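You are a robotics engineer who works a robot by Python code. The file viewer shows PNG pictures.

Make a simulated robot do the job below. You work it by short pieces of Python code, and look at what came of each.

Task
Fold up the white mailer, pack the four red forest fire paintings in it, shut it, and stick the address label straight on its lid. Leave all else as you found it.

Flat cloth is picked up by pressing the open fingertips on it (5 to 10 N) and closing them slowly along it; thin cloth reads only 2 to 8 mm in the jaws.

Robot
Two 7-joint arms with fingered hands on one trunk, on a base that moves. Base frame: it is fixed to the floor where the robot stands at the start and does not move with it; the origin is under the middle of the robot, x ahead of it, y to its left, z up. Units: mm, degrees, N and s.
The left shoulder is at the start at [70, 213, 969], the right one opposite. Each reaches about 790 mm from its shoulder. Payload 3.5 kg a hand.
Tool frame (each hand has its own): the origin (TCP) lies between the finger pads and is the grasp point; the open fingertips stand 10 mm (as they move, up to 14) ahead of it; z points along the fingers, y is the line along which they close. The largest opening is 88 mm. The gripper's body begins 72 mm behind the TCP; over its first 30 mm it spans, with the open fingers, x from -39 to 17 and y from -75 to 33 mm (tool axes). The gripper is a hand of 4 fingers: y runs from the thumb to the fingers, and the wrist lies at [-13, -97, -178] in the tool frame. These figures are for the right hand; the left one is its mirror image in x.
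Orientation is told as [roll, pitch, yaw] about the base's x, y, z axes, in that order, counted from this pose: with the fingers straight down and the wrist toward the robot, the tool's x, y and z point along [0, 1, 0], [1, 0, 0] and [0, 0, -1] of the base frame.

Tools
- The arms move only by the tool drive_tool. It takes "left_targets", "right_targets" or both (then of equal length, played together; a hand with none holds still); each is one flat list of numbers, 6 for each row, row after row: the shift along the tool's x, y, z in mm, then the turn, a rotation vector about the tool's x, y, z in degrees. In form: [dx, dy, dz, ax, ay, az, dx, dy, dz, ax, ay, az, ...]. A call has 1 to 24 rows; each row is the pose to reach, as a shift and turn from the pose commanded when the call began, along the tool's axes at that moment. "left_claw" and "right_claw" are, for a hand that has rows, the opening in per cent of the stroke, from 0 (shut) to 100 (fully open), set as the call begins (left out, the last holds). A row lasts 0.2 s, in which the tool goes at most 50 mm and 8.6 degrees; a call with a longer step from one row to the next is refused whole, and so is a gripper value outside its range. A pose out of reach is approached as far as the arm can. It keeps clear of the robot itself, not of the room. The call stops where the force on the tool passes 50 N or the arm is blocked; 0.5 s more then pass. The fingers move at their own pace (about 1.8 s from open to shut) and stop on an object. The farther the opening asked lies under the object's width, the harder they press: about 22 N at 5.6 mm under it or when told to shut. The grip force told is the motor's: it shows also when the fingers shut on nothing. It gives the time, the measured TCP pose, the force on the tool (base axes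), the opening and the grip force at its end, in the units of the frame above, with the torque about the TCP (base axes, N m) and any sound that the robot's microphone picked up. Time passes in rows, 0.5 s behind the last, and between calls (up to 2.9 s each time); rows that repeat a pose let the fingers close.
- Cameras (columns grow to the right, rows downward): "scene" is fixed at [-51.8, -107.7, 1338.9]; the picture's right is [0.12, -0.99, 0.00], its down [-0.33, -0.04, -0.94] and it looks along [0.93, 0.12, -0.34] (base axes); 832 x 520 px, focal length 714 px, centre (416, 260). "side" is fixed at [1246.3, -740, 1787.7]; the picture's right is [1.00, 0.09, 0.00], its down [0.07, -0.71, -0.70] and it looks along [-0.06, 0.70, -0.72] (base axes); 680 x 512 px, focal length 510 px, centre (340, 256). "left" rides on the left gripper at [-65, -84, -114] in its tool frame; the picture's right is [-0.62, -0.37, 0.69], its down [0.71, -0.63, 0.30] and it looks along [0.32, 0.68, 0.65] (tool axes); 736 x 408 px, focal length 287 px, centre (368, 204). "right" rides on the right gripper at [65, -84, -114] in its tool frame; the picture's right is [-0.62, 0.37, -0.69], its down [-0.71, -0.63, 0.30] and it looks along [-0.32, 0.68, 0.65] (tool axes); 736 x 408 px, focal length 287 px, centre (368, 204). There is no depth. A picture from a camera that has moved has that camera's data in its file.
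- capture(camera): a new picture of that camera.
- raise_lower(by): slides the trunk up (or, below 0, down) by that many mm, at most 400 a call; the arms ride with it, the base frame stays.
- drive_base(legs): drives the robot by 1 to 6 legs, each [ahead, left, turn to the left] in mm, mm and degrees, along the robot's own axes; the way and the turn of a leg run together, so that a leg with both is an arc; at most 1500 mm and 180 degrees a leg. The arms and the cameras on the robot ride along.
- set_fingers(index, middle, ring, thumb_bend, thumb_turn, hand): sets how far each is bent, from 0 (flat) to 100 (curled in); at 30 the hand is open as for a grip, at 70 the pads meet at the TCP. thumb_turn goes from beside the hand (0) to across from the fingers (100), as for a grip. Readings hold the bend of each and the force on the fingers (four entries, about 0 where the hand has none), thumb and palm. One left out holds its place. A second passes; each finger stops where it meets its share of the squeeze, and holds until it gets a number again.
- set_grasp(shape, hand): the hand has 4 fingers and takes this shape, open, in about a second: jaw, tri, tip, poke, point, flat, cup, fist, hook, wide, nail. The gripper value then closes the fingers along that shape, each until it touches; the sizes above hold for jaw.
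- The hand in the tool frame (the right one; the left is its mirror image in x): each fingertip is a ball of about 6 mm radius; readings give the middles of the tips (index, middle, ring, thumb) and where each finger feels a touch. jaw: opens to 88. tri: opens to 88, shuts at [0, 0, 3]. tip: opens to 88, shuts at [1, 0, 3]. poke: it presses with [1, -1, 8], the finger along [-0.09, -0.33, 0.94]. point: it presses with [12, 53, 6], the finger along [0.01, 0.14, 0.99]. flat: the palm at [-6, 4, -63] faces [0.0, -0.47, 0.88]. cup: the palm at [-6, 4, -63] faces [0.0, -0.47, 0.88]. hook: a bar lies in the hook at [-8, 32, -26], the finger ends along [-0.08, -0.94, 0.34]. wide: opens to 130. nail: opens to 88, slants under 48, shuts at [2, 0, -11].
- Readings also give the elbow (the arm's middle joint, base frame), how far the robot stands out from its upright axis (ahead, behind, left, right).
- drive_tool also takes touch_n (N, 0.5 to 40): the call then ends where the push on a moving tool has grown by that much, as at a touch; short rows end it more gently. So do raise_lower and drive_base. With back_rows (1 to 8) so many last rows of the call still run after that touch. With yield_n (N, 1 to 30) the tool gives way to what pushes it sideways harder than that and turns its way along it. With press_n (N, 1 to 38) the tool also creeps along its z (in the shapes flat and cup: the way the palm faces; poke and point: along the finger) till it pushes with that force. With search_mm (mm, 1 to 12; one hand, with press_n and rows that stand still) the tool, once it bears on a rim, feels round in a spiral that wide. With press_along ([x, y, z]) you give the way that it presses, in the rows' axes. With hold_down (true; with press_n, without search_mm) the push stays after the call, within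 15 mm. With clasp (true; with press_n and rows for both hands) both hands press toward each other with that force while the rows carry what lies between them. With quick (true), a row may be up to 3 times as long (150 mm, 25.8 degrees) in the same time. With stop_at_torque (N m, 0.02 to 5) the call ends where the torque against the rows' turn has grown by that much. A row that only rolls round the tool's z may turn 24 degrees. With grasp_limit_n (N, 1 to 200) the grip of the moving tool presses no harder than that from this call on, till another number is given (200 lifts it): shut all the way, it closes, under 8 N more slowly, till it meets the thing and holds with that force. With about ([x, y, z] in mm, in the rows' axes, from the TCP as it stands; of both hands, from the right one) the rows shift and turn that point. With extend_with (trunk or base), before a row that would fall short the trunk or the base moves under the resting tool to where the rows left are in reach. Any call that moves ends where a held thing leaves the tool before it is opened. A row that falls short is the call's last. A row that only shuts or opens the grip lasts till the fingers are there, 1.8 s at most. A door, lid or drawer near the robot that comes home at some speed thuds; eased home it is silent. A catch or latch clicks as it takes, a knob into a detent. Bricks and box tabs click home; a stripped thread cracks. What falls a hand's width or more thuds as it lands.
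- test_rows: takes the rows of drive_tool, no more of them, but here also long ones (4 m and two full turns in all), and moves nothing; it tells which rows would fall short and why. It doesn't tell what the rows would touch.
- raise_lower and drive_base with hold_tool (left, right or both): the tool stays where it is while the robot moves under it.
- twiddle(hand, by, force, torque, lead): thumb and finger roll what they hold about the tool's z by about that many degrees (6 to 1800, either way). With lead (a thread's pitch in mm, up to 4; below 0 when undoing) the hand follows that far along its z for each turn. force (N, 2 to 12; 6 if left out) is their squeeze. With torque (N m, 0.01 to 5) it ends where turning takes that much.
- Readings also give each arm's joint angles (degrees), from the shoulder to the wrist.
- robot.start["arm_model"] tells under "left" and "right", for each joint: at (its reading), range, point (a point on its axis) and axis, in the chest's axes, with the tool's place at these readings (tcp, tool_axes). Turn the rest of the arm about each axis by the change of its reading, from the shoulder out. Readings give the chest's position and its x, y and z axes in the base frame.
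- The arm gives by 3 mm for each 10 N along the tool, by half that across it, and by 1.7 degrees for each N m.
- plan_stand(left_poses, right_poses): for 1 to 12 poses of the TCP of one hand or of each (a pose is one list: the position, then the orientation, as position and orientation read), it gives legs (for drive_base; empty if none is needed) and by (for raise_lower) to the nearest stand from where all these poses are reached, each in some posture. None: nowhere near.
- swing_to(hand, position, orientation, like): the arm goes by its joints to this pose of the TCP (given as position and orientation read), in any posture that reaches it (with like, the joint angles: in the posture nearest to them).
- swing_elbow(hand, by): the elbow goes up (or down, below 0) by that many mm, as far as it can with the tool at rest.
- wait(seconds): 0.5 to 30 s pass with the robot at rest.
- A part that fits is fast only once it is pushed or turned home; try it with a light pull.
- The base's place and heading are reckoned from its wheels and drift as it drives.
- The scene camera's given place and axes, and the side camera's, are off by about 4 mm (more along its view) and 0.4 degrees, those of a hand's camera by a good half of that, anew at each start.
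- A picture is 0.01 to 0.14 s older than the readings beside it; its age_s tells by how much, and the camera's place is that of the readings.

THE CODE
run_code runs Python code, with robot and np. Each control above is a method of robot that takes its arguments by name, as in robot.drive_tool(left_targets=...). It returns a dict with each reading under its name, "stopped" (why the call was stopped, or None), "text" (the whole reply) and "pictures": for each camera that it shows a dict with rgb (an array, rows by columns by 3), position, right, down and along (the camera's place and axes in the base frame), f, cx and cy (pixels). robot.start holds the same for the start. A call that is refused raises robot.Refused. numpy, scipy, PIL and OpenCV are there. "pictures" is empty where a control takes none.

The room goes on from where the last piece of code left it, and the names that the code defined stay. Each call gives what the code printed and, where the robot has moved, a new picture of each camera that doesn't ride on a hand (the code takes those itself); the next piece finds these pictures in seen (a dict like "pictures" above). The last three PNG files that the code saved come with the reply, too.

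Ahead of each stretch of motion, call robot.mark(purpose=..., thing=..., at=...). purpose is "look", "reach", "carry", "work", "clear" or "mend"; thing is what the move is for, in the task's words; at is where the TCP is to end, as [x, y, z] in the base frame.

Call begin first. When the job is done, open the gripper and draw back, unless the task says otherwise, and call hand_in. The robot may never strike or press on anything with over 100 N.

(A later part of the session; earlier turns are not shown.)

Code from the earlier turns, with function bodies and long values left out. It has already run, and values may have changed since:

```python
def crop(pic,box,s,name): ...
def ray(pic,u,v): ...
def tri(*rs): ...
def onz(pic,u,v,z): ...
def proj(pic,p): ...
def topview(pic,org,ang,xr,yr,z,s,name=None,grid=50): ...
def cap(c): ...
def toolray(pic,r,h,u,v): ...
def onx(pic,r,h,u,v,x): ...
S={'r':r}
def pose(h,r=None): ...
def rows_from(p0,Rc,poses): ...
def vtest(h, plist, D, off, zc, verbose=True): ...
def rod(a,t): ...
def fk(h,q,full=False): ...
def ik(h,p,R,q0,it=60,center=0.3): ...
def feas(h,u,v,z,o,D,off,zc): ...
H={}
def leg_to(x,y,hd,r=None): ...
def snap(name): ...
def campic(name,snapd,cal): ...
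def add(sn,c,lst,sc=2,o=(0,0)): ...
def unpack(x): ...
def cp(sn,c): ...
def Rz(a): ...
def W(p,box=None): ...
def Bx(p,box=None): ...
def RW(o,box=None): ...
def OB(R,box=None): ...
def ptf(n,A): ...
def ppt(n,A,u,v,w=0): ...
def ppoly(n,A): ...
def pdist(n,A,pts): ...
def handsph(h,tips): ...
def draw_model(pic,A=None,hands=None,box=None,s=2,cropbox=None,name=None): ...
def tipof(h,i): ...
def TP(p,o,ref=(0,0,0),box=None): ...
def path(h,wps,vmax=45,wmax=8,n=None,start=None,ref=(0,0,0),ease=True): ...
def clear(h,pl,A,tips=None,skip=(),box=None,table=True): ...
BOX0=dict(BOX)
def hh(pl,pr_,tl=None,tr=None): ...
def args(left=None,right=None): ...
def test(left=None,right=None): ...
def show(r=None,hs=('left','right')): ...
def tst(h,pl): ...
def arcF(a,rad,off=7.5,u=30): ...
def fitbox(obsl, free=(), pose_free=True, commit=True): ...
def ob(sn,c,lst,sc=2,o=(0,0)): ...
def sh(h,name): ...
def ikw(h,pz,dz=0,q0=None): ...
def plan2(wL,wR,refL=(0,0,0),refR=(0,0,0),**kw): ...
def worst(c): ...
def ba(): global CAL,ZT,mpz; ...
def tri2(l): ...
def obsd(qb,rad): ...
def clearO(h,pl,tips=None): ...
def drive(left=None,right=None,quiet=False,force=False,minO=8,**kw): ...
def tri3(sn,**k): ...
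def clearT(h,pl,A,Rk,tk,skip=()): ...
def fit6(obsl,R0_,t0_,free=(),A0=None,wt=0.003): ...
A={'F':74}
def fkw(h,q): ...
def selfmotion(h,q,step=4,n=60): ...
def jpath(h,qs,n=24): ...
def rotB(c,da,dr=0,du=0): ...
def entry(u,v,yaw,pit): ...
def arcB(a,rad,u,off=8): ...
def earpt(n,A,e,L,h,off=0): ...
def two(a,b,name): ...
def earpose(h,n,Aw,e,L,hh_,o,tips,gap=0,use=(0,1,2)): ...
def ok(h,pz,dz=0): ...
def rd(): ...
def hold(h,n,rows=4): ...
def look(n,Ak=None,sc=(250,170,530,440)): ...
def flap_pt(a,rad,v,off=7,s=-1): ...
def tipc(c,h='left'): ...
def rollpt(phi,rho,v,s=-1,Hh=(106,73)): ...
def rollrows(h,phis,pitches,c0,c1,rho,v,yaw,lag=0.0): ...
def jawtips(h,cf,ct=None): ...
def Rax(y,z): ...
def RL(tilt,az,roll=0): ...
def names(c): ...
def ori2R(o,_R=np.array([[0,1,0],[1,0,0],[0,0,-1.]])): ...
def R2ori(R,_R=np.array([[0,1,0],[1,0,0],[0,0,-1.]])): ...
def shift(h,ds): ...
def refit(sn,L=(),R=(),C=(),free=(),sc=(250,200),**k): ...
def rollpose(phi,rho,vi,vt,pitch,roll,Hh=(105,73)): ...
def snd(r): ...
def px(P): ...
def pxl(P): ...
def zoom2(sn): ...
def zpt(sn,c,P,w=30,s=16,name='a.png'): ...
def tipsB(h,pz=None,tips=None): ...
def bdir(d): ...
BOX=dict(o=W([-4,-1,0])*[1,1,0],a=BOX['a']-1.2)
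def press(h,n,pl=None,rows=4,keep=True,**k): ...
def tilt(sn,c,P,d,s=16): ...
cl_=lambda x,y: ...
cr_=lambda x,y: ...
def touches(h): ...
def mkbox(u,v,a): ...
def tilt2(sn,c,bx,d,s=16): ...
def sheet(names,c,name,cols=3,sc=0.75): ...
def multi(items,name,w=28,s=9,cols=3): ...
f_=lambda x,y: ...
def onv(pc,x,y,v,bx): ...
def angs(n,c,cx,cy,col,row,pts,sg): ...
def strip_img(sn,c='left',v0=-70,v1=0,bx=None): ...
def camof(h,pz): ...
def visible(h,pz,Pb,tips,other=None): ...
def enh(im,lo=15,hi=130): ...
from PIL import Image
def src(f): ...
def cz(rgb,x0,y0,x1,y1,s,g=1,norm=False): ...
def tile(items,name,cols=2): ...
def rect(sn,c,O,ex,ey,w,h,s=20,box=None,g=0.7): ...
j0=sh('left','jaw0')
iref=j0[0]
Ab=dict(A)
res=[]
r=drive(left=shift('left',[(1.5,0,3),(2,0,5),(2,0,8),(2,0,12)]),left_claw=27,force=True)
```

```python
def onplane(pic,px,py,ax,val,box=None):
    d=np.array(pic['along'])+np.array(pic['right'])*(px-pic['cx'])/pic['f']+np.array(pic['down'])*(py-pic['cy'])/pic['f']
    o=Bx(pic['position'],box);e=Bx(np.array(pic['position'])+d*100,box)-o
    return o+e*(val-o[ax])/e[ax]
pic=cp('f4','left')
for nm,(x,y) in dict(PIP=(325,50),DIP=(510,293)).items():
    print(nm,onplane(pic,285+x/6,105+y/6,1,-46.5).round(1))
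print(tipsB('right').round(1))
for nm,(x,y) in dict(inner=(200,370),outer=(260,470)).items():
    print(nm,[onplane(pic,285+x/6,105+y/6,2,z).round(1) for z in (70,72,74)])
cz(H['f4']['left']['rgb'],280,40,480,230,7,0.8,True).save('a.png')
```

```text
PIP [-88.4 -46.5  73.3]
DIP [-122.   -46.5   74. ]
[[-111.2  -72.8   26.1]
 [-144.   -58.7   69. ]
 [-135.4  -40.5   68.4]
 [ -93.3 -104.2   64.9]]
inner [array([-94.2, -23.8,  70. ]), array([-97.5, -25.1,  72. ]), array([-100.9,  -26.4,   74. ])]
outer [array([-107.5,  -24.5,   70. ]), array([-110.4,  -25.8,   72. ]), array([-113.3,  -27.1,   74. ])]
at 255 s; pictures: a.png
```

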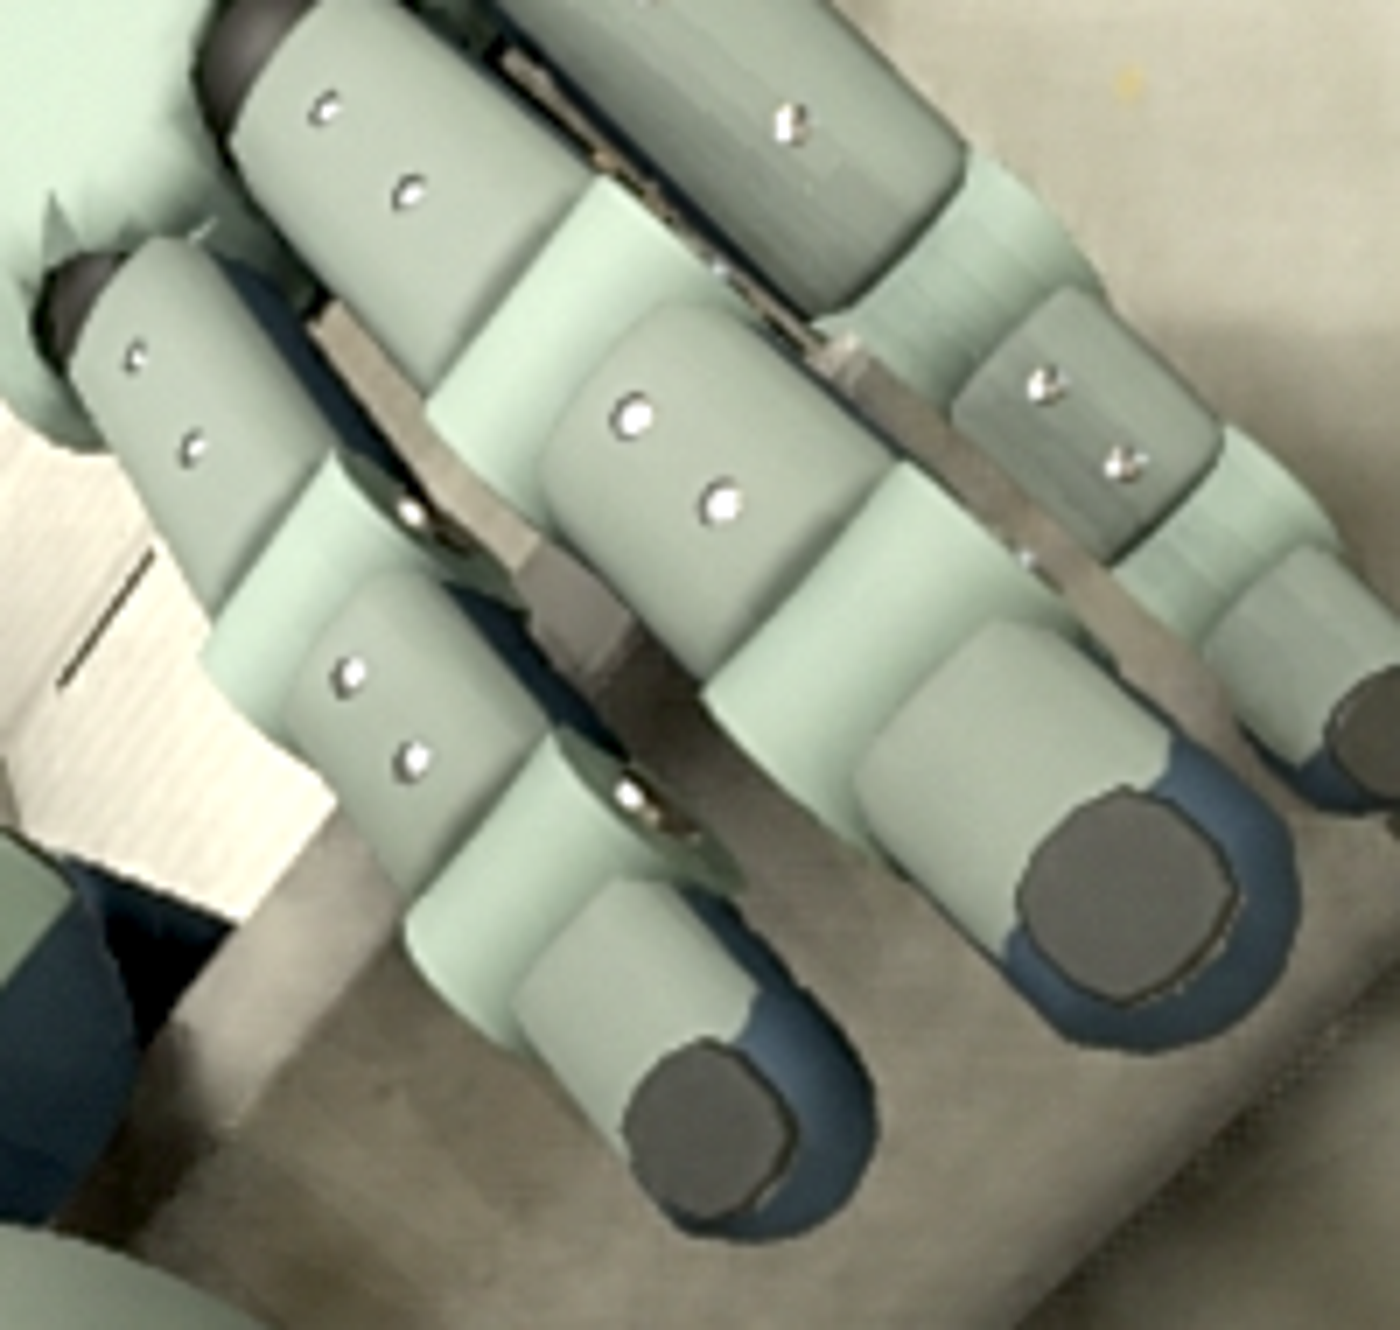

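```python
from scipy.ndimage import map_coordinates,gaussian_filter
def edge(sn,c,p0,p1,w=3.5,kind='grad',n=40):
    g=H[sn][c]['rgb'].astype(float).mean(2);p0=np.array(p0,float);p1=np.array(p1,float);d=(p1-p0)/np.linalg.norm(p1-p0);nn=np.array([d[1],-d[0]])
    s=np.arange(-w,w+.01,.05);P=p0+np.linspace(0,1,n)[:,None,None]*(p1-p0)+s[None,:,None]*nn
    pr=map_coordinates(g,[P[...,1]-.5,P[...,0]-.5],order=3).mean(0)
    if kind=='grad':
        gr=np.abs(np.gradient(pr));return s[gr.argmax()]
    return s[pr.argmin()]
f=lambda x,y:(205+x/8,290+y/8)
g=lambda x,y:(185+x/7,145+y/7)
for n in ['e23','e24','e26','f0','f1','f2','f3','f4']:
    print(n,'wing %.2f'%edge(n,'scene',f(152,110),f(192,300),kind='min'),'wallback %.2f'%edge(n,'scene',f(388,530),f(405,740)),'flapback %.2f'%edge(n,'scene',f(830,100),f(790,175),w=7),
      '| tucktopL %.2f'%edge(n,'side',g(455,75),g(520,75)),'R %.2f'%edge(n,'side',g(560,76),g(630,77)),'flapfront %.2f'%edge(n,'side',g(1040,928),g(1190,928),kind='min'))
tile([cz(H[n]['scene']['rgb'],215,290,275,400,8) for n in ('f0','f2','f3','f4')],'a.png',4)
```

```text
e23 wing 2.10 wallback 3.05 flapback 1.95 | tucktopL -0.50 R -1.00 flapfront -2.00
e24 wing -0.75 wallback 0.25 flapback 3.50 | tucktopL -0.20 R -0.00 flapfront -3.00
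e26 wing 1.00 wallback -0.30 flapback -1.50 | tucktopL 1.05 R 0.95 flapfront 0.05
f0 wing 1.00 wallback -0.30 flapback -1.50 | tucktopL -0.35 R 0.95 flapfront 0.05
f1 wing -0.40 wallback -0.65 flapback -1.95 | tucktopL 0.80 R -3.50 flapfront 0.95
f2 wing -0.30 wallback -0.70 flapback -1.90 | tucktopL 0.80 R 0.65 flapfront 0.90
f3 wing 0.20 wallback -0.50 flapback -0.60 | tucktopL -0.20 R 0.05 flapfront -0.00
f4 wing -0.30 wallback -0.20 flapback 5.60 | tucktopL -1.15 R -1.00 flapfront -3.50
at 255 s; pictures: a.png
```

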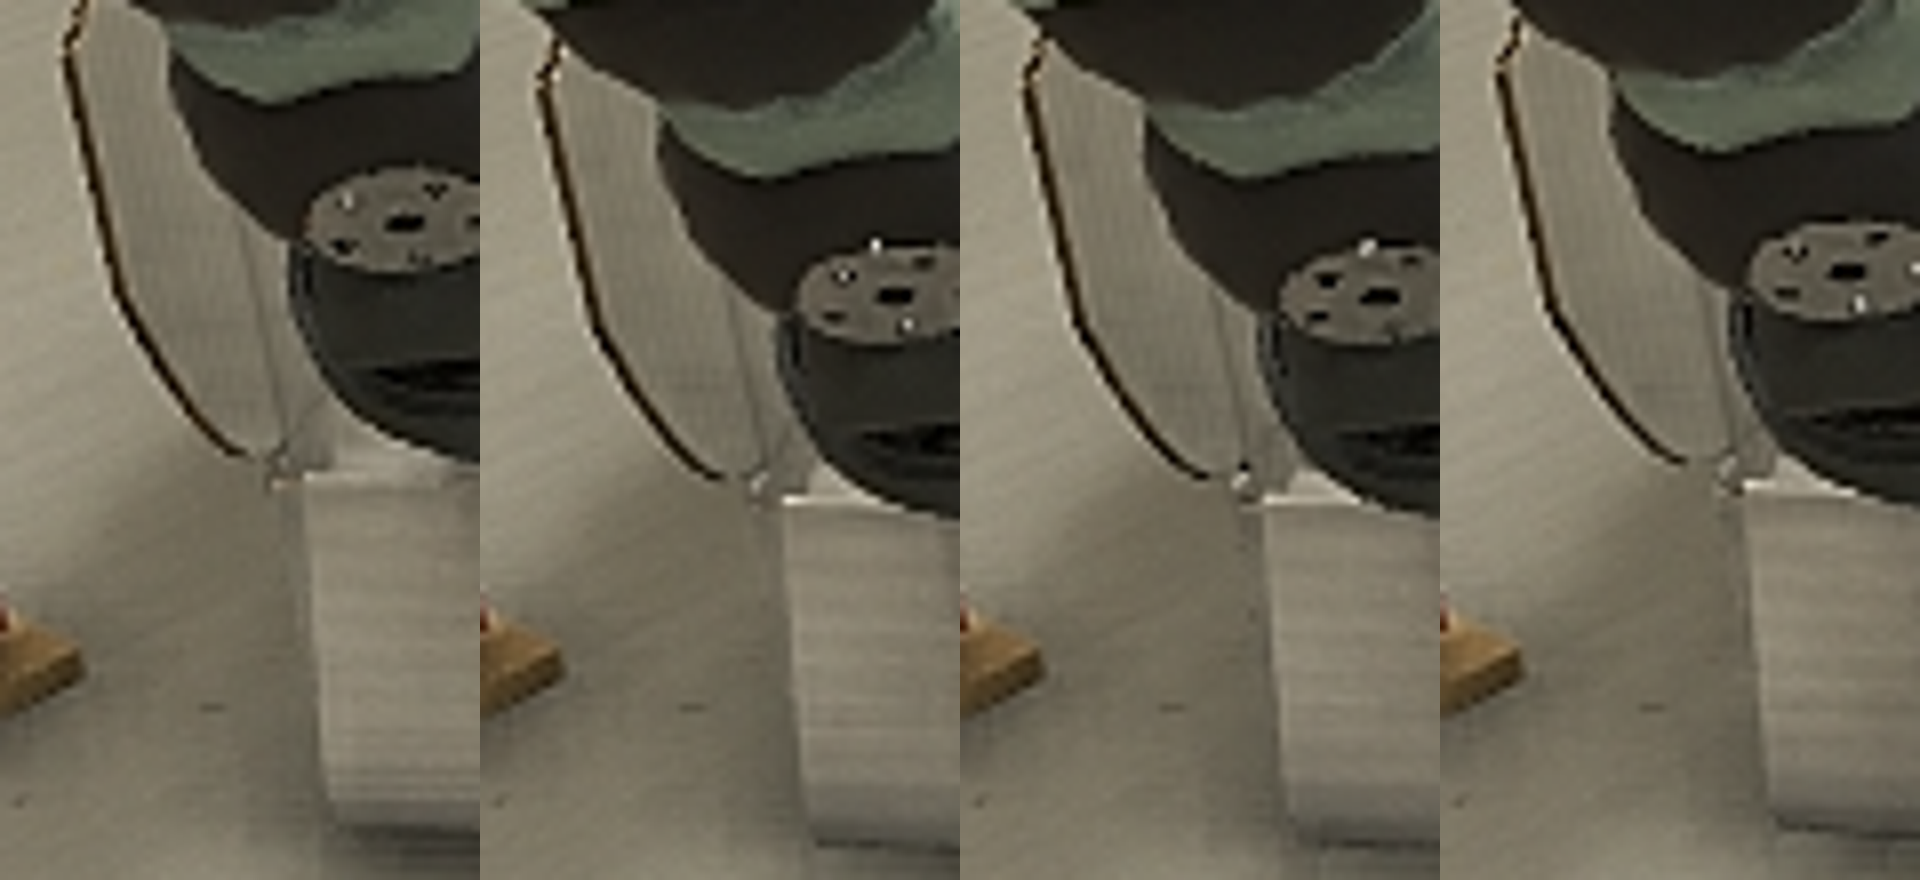

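```python
r=drive(left=shift('left',[(3,0,5),(5,0,11),(6,0,18)]),left_claw=42,force=True);print(snd(r));show(hs=('right',))
print(r['left_fingertips'],r['left_shape'])
snap('f5')
tile([Image.fromarray(H['f5'][c]['rgb']).resize((1472,816),Image.LANCZOS) for c in ('left','right')],'b.png',1)
```

```text
t 255.5 stopped None {}
left tcp [-102.8    0.8   32.1] ori [  0.    0.3 -91.1] F [ 0.3  0.4 -0.1] w 36.2 ff [0.1, 0.0, 0.0, 0.0, 0.1, 0.0] 
   idx [-77.7  -5.   29. ] th [-128.4    2.2   29.2] q [  85   39   45  100    6    6 -102]
{'right_still pressing with': 34, 'right_touch': [[-0.4, 44.9, 0.4], [-9.1, 57.9, -44.1], [-27.2, 57.0, -44.4], [2.6, -20.0, -73.8]], "left joints allow a turn about the tool's z of": [140.0, -80.0], 'stops so far': 1}
SOUND: []
None
t 255.5 stopped None {}
right tcp [-66.4 -67.2  10.3] ori [ -1.9 -23.5  91.5] F [ 0.  -6.3 35.2] w 38.2 ff [4.6, 11.1, 9.4, 0.0, 31.3, 0.0] 
   idx [-110.4  -72.7   26.3] th [ -93.2 -105.2   64.8] q [  72    4   31   57  -30  -46 -108]
{'right_still pressing with': 34, 'right_touch': [[-0.4, 44.9, 0.4], [-9.1, 57.9, -44.1], [-27.2, 57.0, -44.4], [2.6, -20.0, -73.8]], "left joints allow a turn about the tool's z of": [140.0, -80.0], 'stops so far': 1}
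[[-5.3, 25.2, 2.9], [9.3, 24.3, 2.4], [22.8, 24.8, 1.4], [0.9, -25.6, 3.0]] jaw
at 255 s; pictures: scene, side, b.png
```

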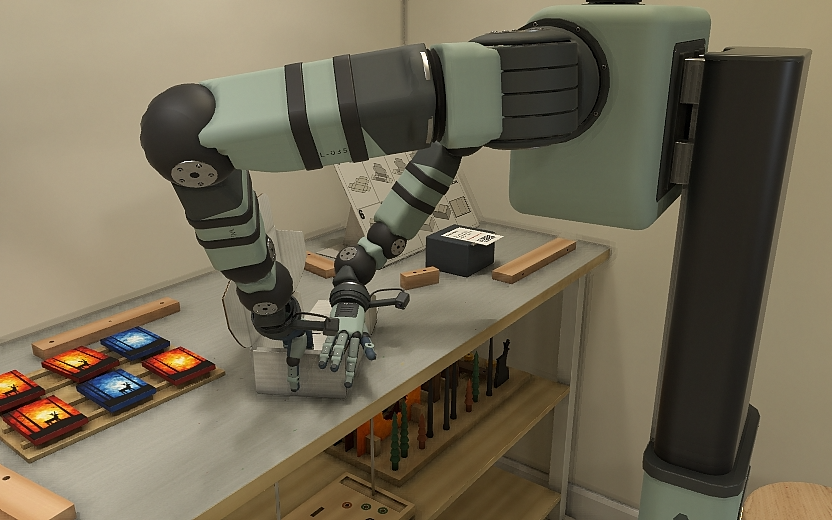

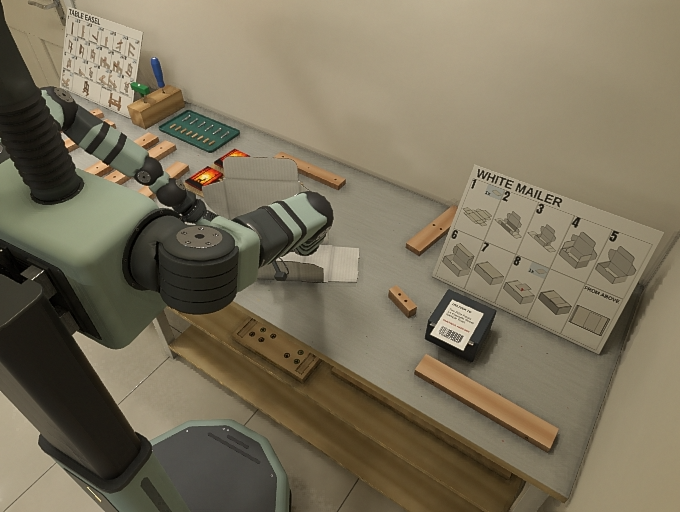

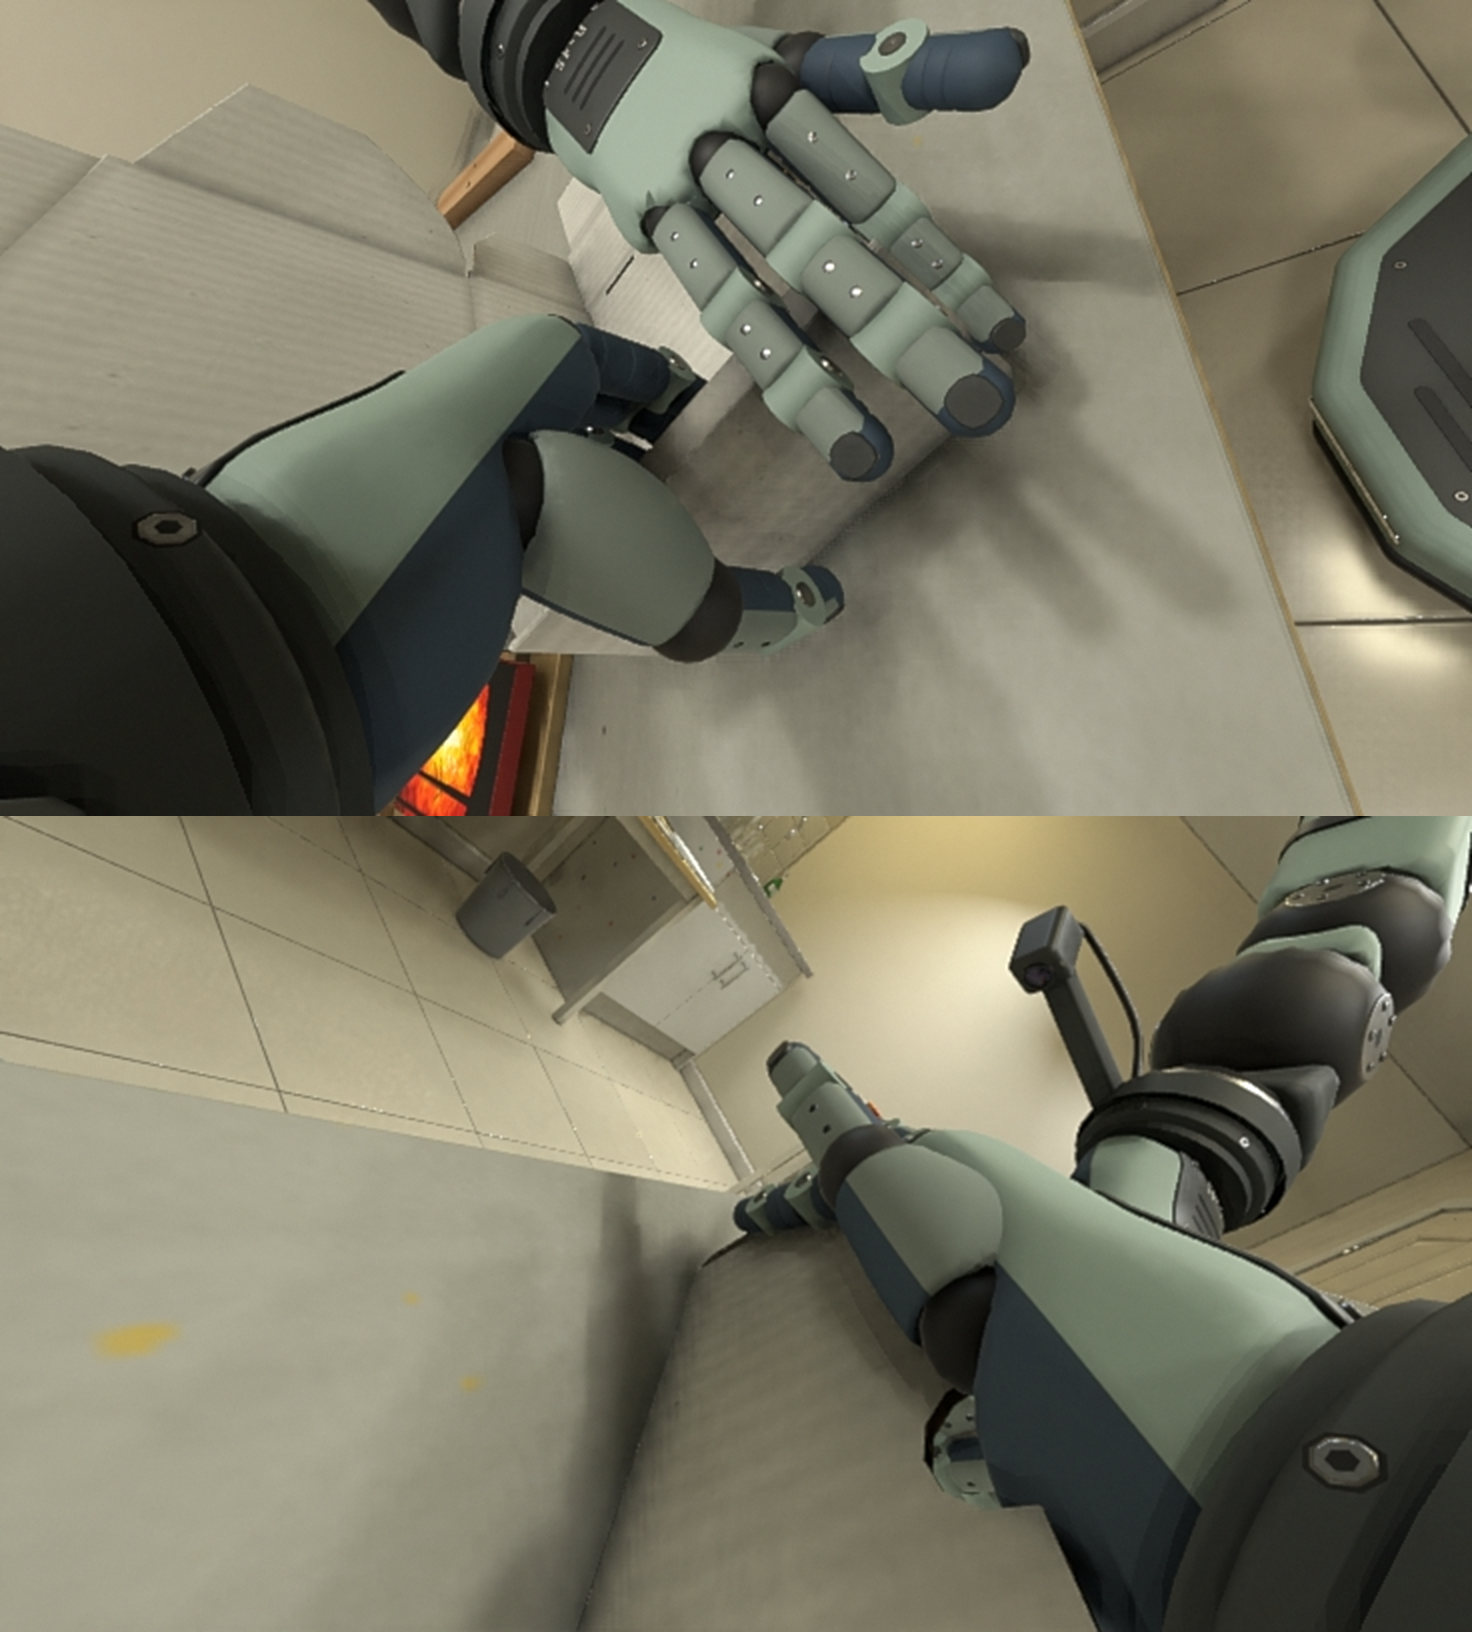

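```python
def rotbox(pv,da):
    P=W([pv[0],pv[1],0]);BOX['a']+=da;BOX['o']=BOX['o']+P-W([pv[0],pv[1],0])
rotbox((-102,-48),-2.2)
print(Bx(W([0,0,0]),BOX0),BOX['a']-BOX0['a'])
draw_model(cp('f5','scene'),A,s=8,cropbox=(205,290,375,420),name='a.png')
two(draw_model(cp('f5','left'),A,s=2),draw_model(cp('f5','right'),A,s=2),'b.png')
oB=(-15,-22,-92)
plL=path('left',[TP([-103,0,88],(0,-2,-90)),TP([-160,20,100],(-3,-8,-90)),TP([-212,62,90],(-8,-14,-90)),TP([-195,112,72],(-13,-20,-92)),TP([-135,112,58],oB),TP([-97,94,54],oB,ref=iref)])
print(len(plL),clear('left',plL[:3],A),clear('left',plL[3:],A,j0),min(clearO('left',plL)),hh(plL,[pose('right')])[:4]);print(tst('left',plL))
```

```text
[-148.9   45.8    0. ] 26.581679230152794
9 [(12, 'thT', 'ol'), (19, 'thT', 'tl'), (25, 'idxT', 'tl')] [(17, 'ring', 'wl'), (29, 'ring', 'wl'), (36, 'idx', 'wl'), (27, 'idx', 'wl'), (23, 'idx', 'wl'), (13, 'idxT', 'B')] (34, 'ringT', 'rack') [(21, 'idx', 'palm'), (26, 'idxT', 'ring'), (47, 'idxT', 'ring'), (72, 'idxT', 'ringT')]
every row is in reach
at 255 s; pictures: scene, side, a.png, b.png
```

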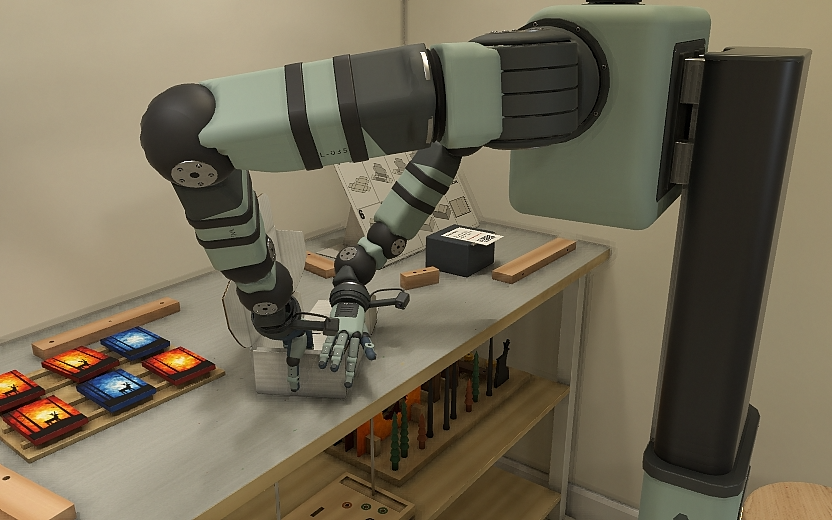

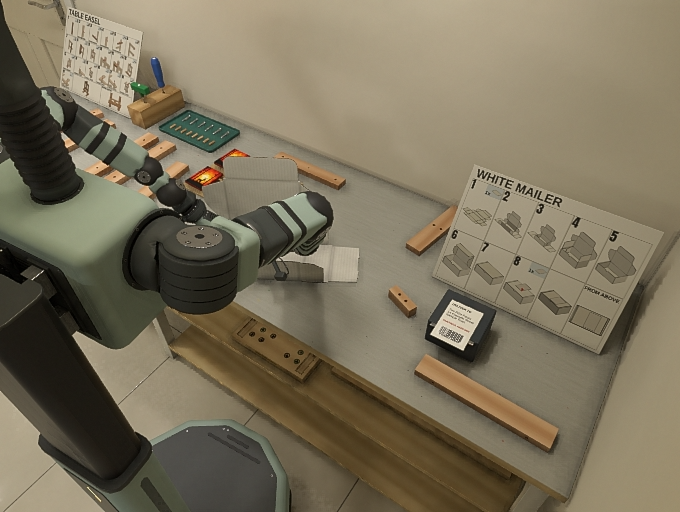

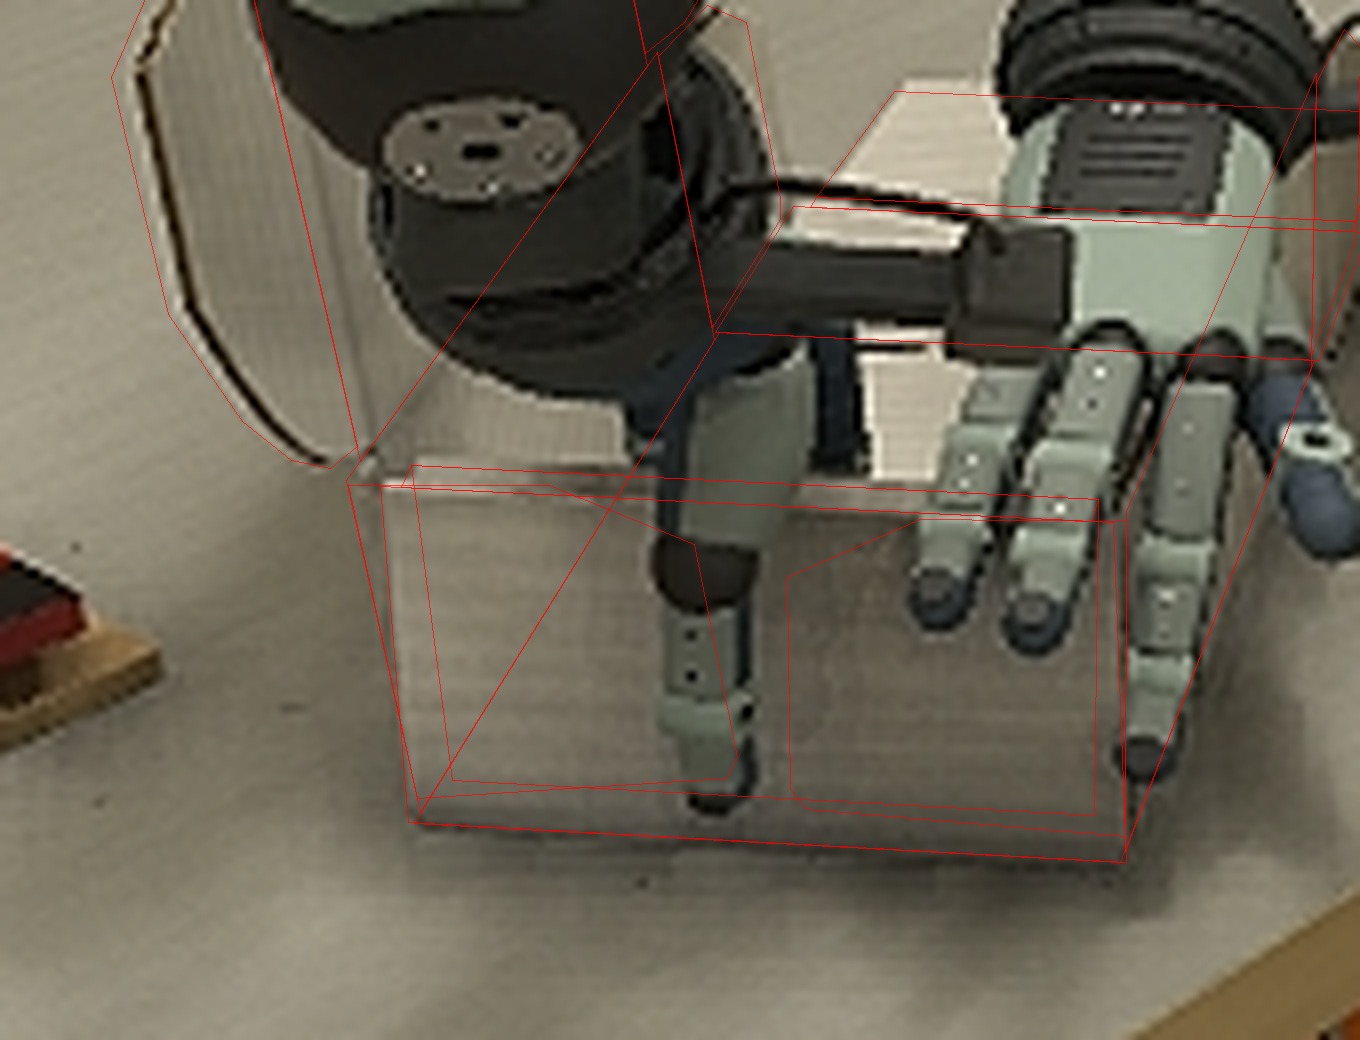

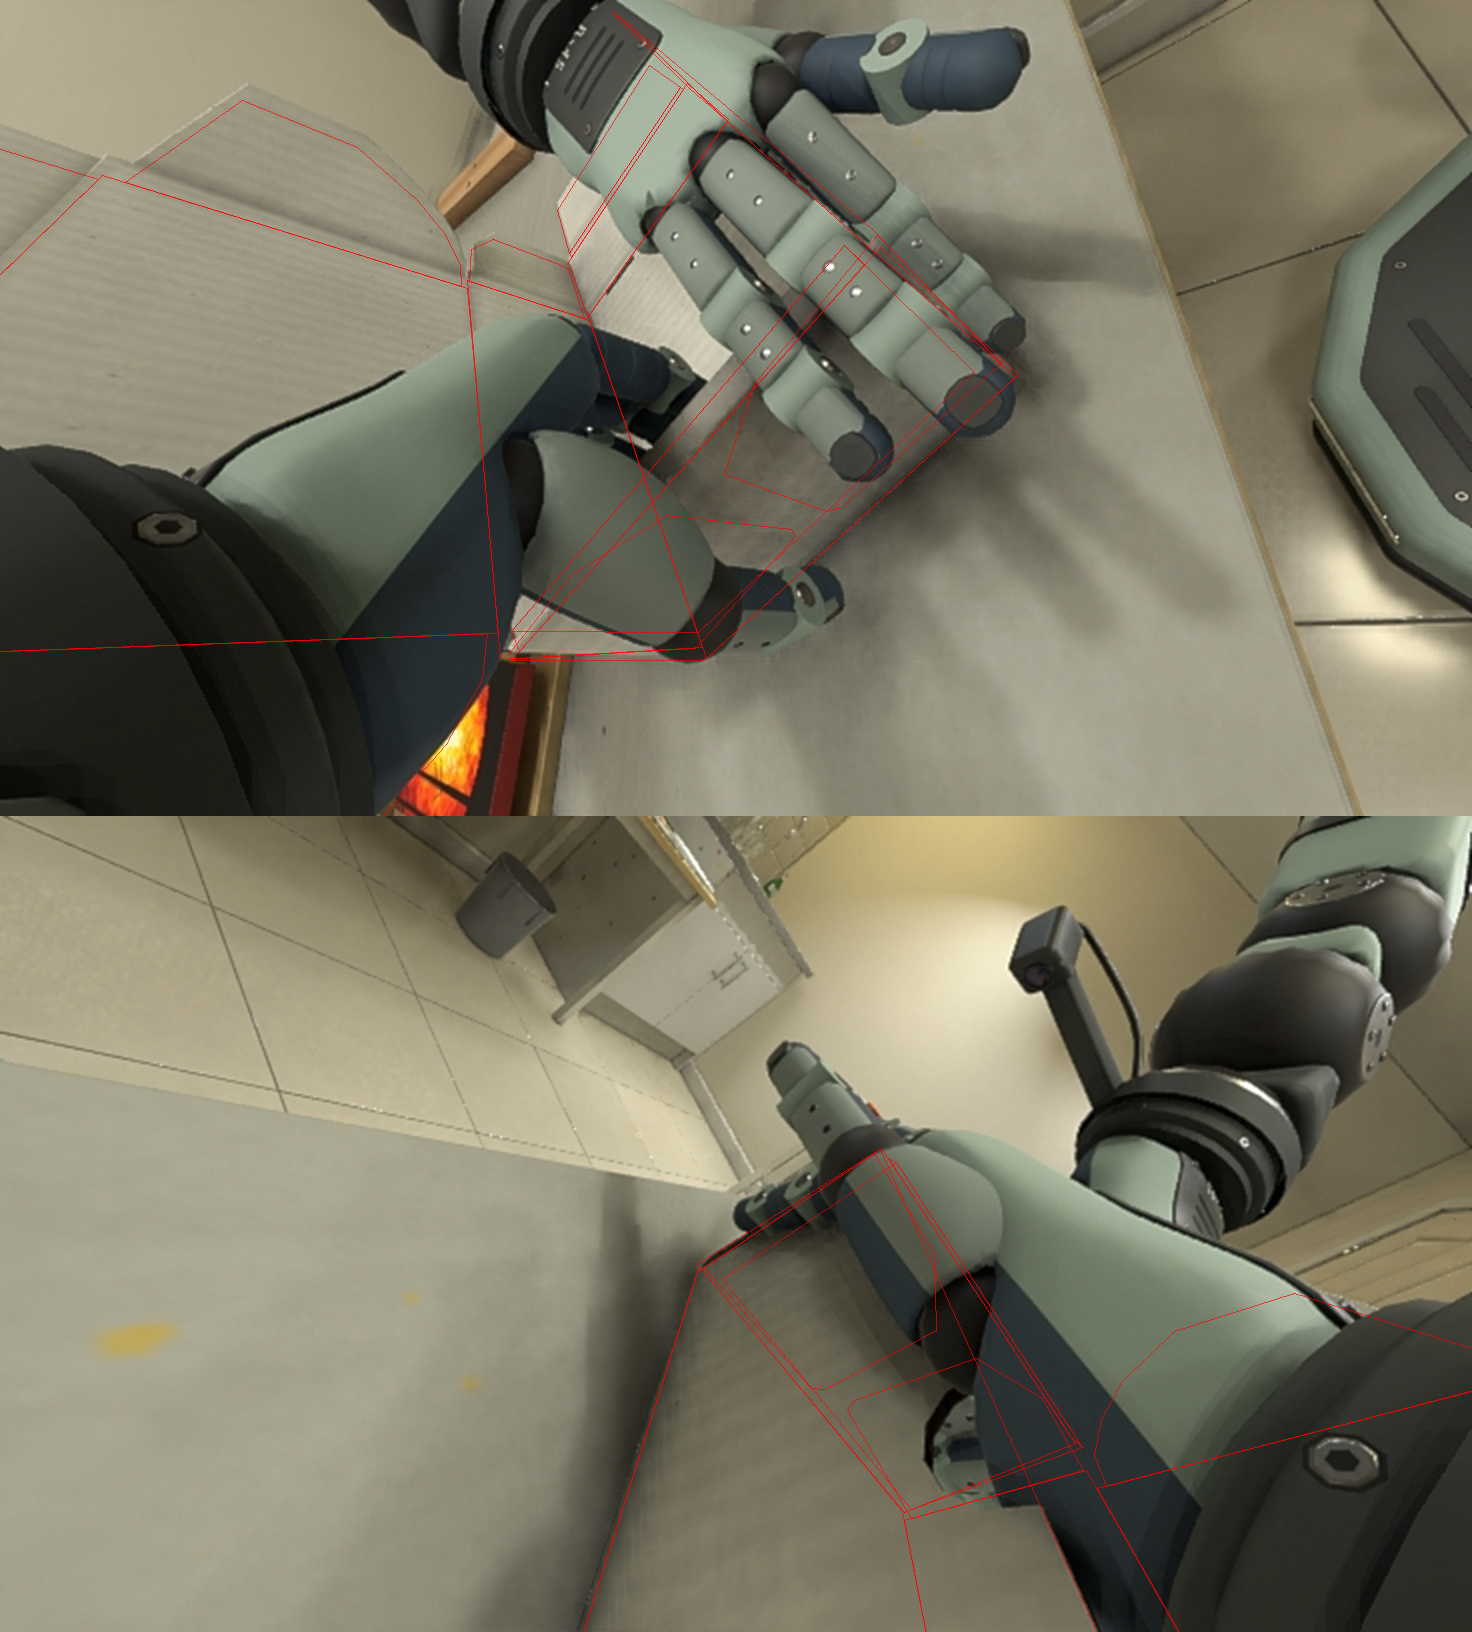

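```python
A.update(B=84.7,lid=-0.5)
iref=S['r']['left_fingertips'][0]
plL=path('left',[TP([-103,0,88],(0,-2,-90)),TP([-165,20,100],(-3,-8,-90)),TP([-222,62,88],(-8,-14,-90)),TP([-205,110,68],(-13,-20,-92)),TP([-150,108,52],oB),TP([-96,91,54],oB,ref=iref)])
print(len(plL),clear('left',plL,A),min(clearO('left',plL)))
p2=[TP([-96,v,54],oB,ref=iref) for v in (86,82,79,76.5,74.5,73)]
print(clear('left',p2,dict(A,B=90),skip=('idxT',)))
robot.mark(purpose='reach',thing='white mailer: back wall',at=[round(float(x)) for x in plL[-1][0]])
if min(c[0] for c in clear('left',plL,A))>4:
    drive(left=plL);snap('f6')
    robot.mark(purpose='work',thing='white mailer: stand the back wall upright',at=[round(float(x)) for x in p2[-1][0]])
    r=drive(left=p2,touch_n=5);print(snd(r));show(hs=('right',));snap('f7')
    tile([Image.fromarray(H[n]['left']['rgb']).resize((1472,816),Image.LANCZOS) for n in ('f6','f7')],'b.png',1)
    tile([cz(H[n]['scene']['rgb'],205,290,375,420,5) for n in ('f6','f7')],'a.png')
```

```text
9 [(12, 'thT', 'ol'), (19, 'thT', 'tl'), (24, 'idxT', 'ol'), (13, 'ring', 'wl'), (27, 'ring', 'wl'), (31, 'idx', 'wl'), (29, 'idx', 'wl'), (21, 'idx', 'wl'), (12, 'idxT', 'B')] (36, 'ringT', 'rack')
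[(14, 'idx', 'B'), (10, 'idx', 'B'), (7, 'idx', 'B'), (4, 'idx', 'B'), (2, 'idx', 'B'), (1, 'idx', 'B')]
t 257.7 stopped None {}
left tcp [-120.2   97.8   46.5] ori [-14.9 -22.2 -92. ] F [-0.4 -0.4 -0.3] w 36.2 ff [0.0, 0.0, 0.0, 0.0, 0.0, 0.0] 
   idx [-96.5  91.1  54.6] th [-142.7   98.7   33.9] q [ 68  37  58  54 -12 -51 -98]
{'right_still pressing with': 34, 'right_touch': [[0.9, 44.0, 1.5], [-8.5, 58.1, -43.6], [-26.3, 56.9, -43.9], [3.5, -19.5, -74.7]], "left joints allow a turn about the tool's z of": [30.0, -170.0], 'stops so far': 1}
t 259.5 stopped None {}
left tcp [-119.8   82.    46.3] ori [-14.8 -22.3 -91.9] F [ 0.9  1.9 -0.6] w 35.9 ff [1.5, 0.1, 0.0, 0.0, 0.0, 0.0] 
   idx [-97.9  75.7  54.5] th [-142.3   82.8   33.6] q [  70   40   57   62  -10  -46 -100]
{'left_touch': [[-8.6, 24.7, 5.9], None, None, None], 'right_still pressing with': 34, 'right_touch': [[-0.6, 43.0, 2.8], [-9.0, 58.0, -44.3], [-26.8, 57.3, -44.4], [2.8, -19.4, -73.6]], "left joints allow a turn about the tool's z of": [40.0, -180.0], 'stops so far': 1}
SOUND: []
None
t 259.5 stopped None {}
right tcp [-65.6 -65.3  10.4] ori [ -1.8 -23.2  93.2] F [ 1.2 -7.6 34.3] w 38.7 ff [4.0, 11.8, 9.8, 0.1, 19.4, 0.1] 
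   idx [-108.   -71.2   23.9] th [ -91.4 -103.2   65.9] q [  73    4   31   58  -30  -45 -108]
{'left_touch': [[-8.6, 24.7, 5.9], None, None, None], 'right_still pressing with': 34, 'right_touch': [[-0.6, 43.0, 2.8], [-9.0, 58.0, -44.3], [-26.8, 57.3, -44.4], [2.8, -19.4, -73.6]], "left joints allow a turn about the tool's z of": [40.0, -180.0], 'stops so far': 1}
at 260 s; pictures: scene, side, b.png, a.png
```

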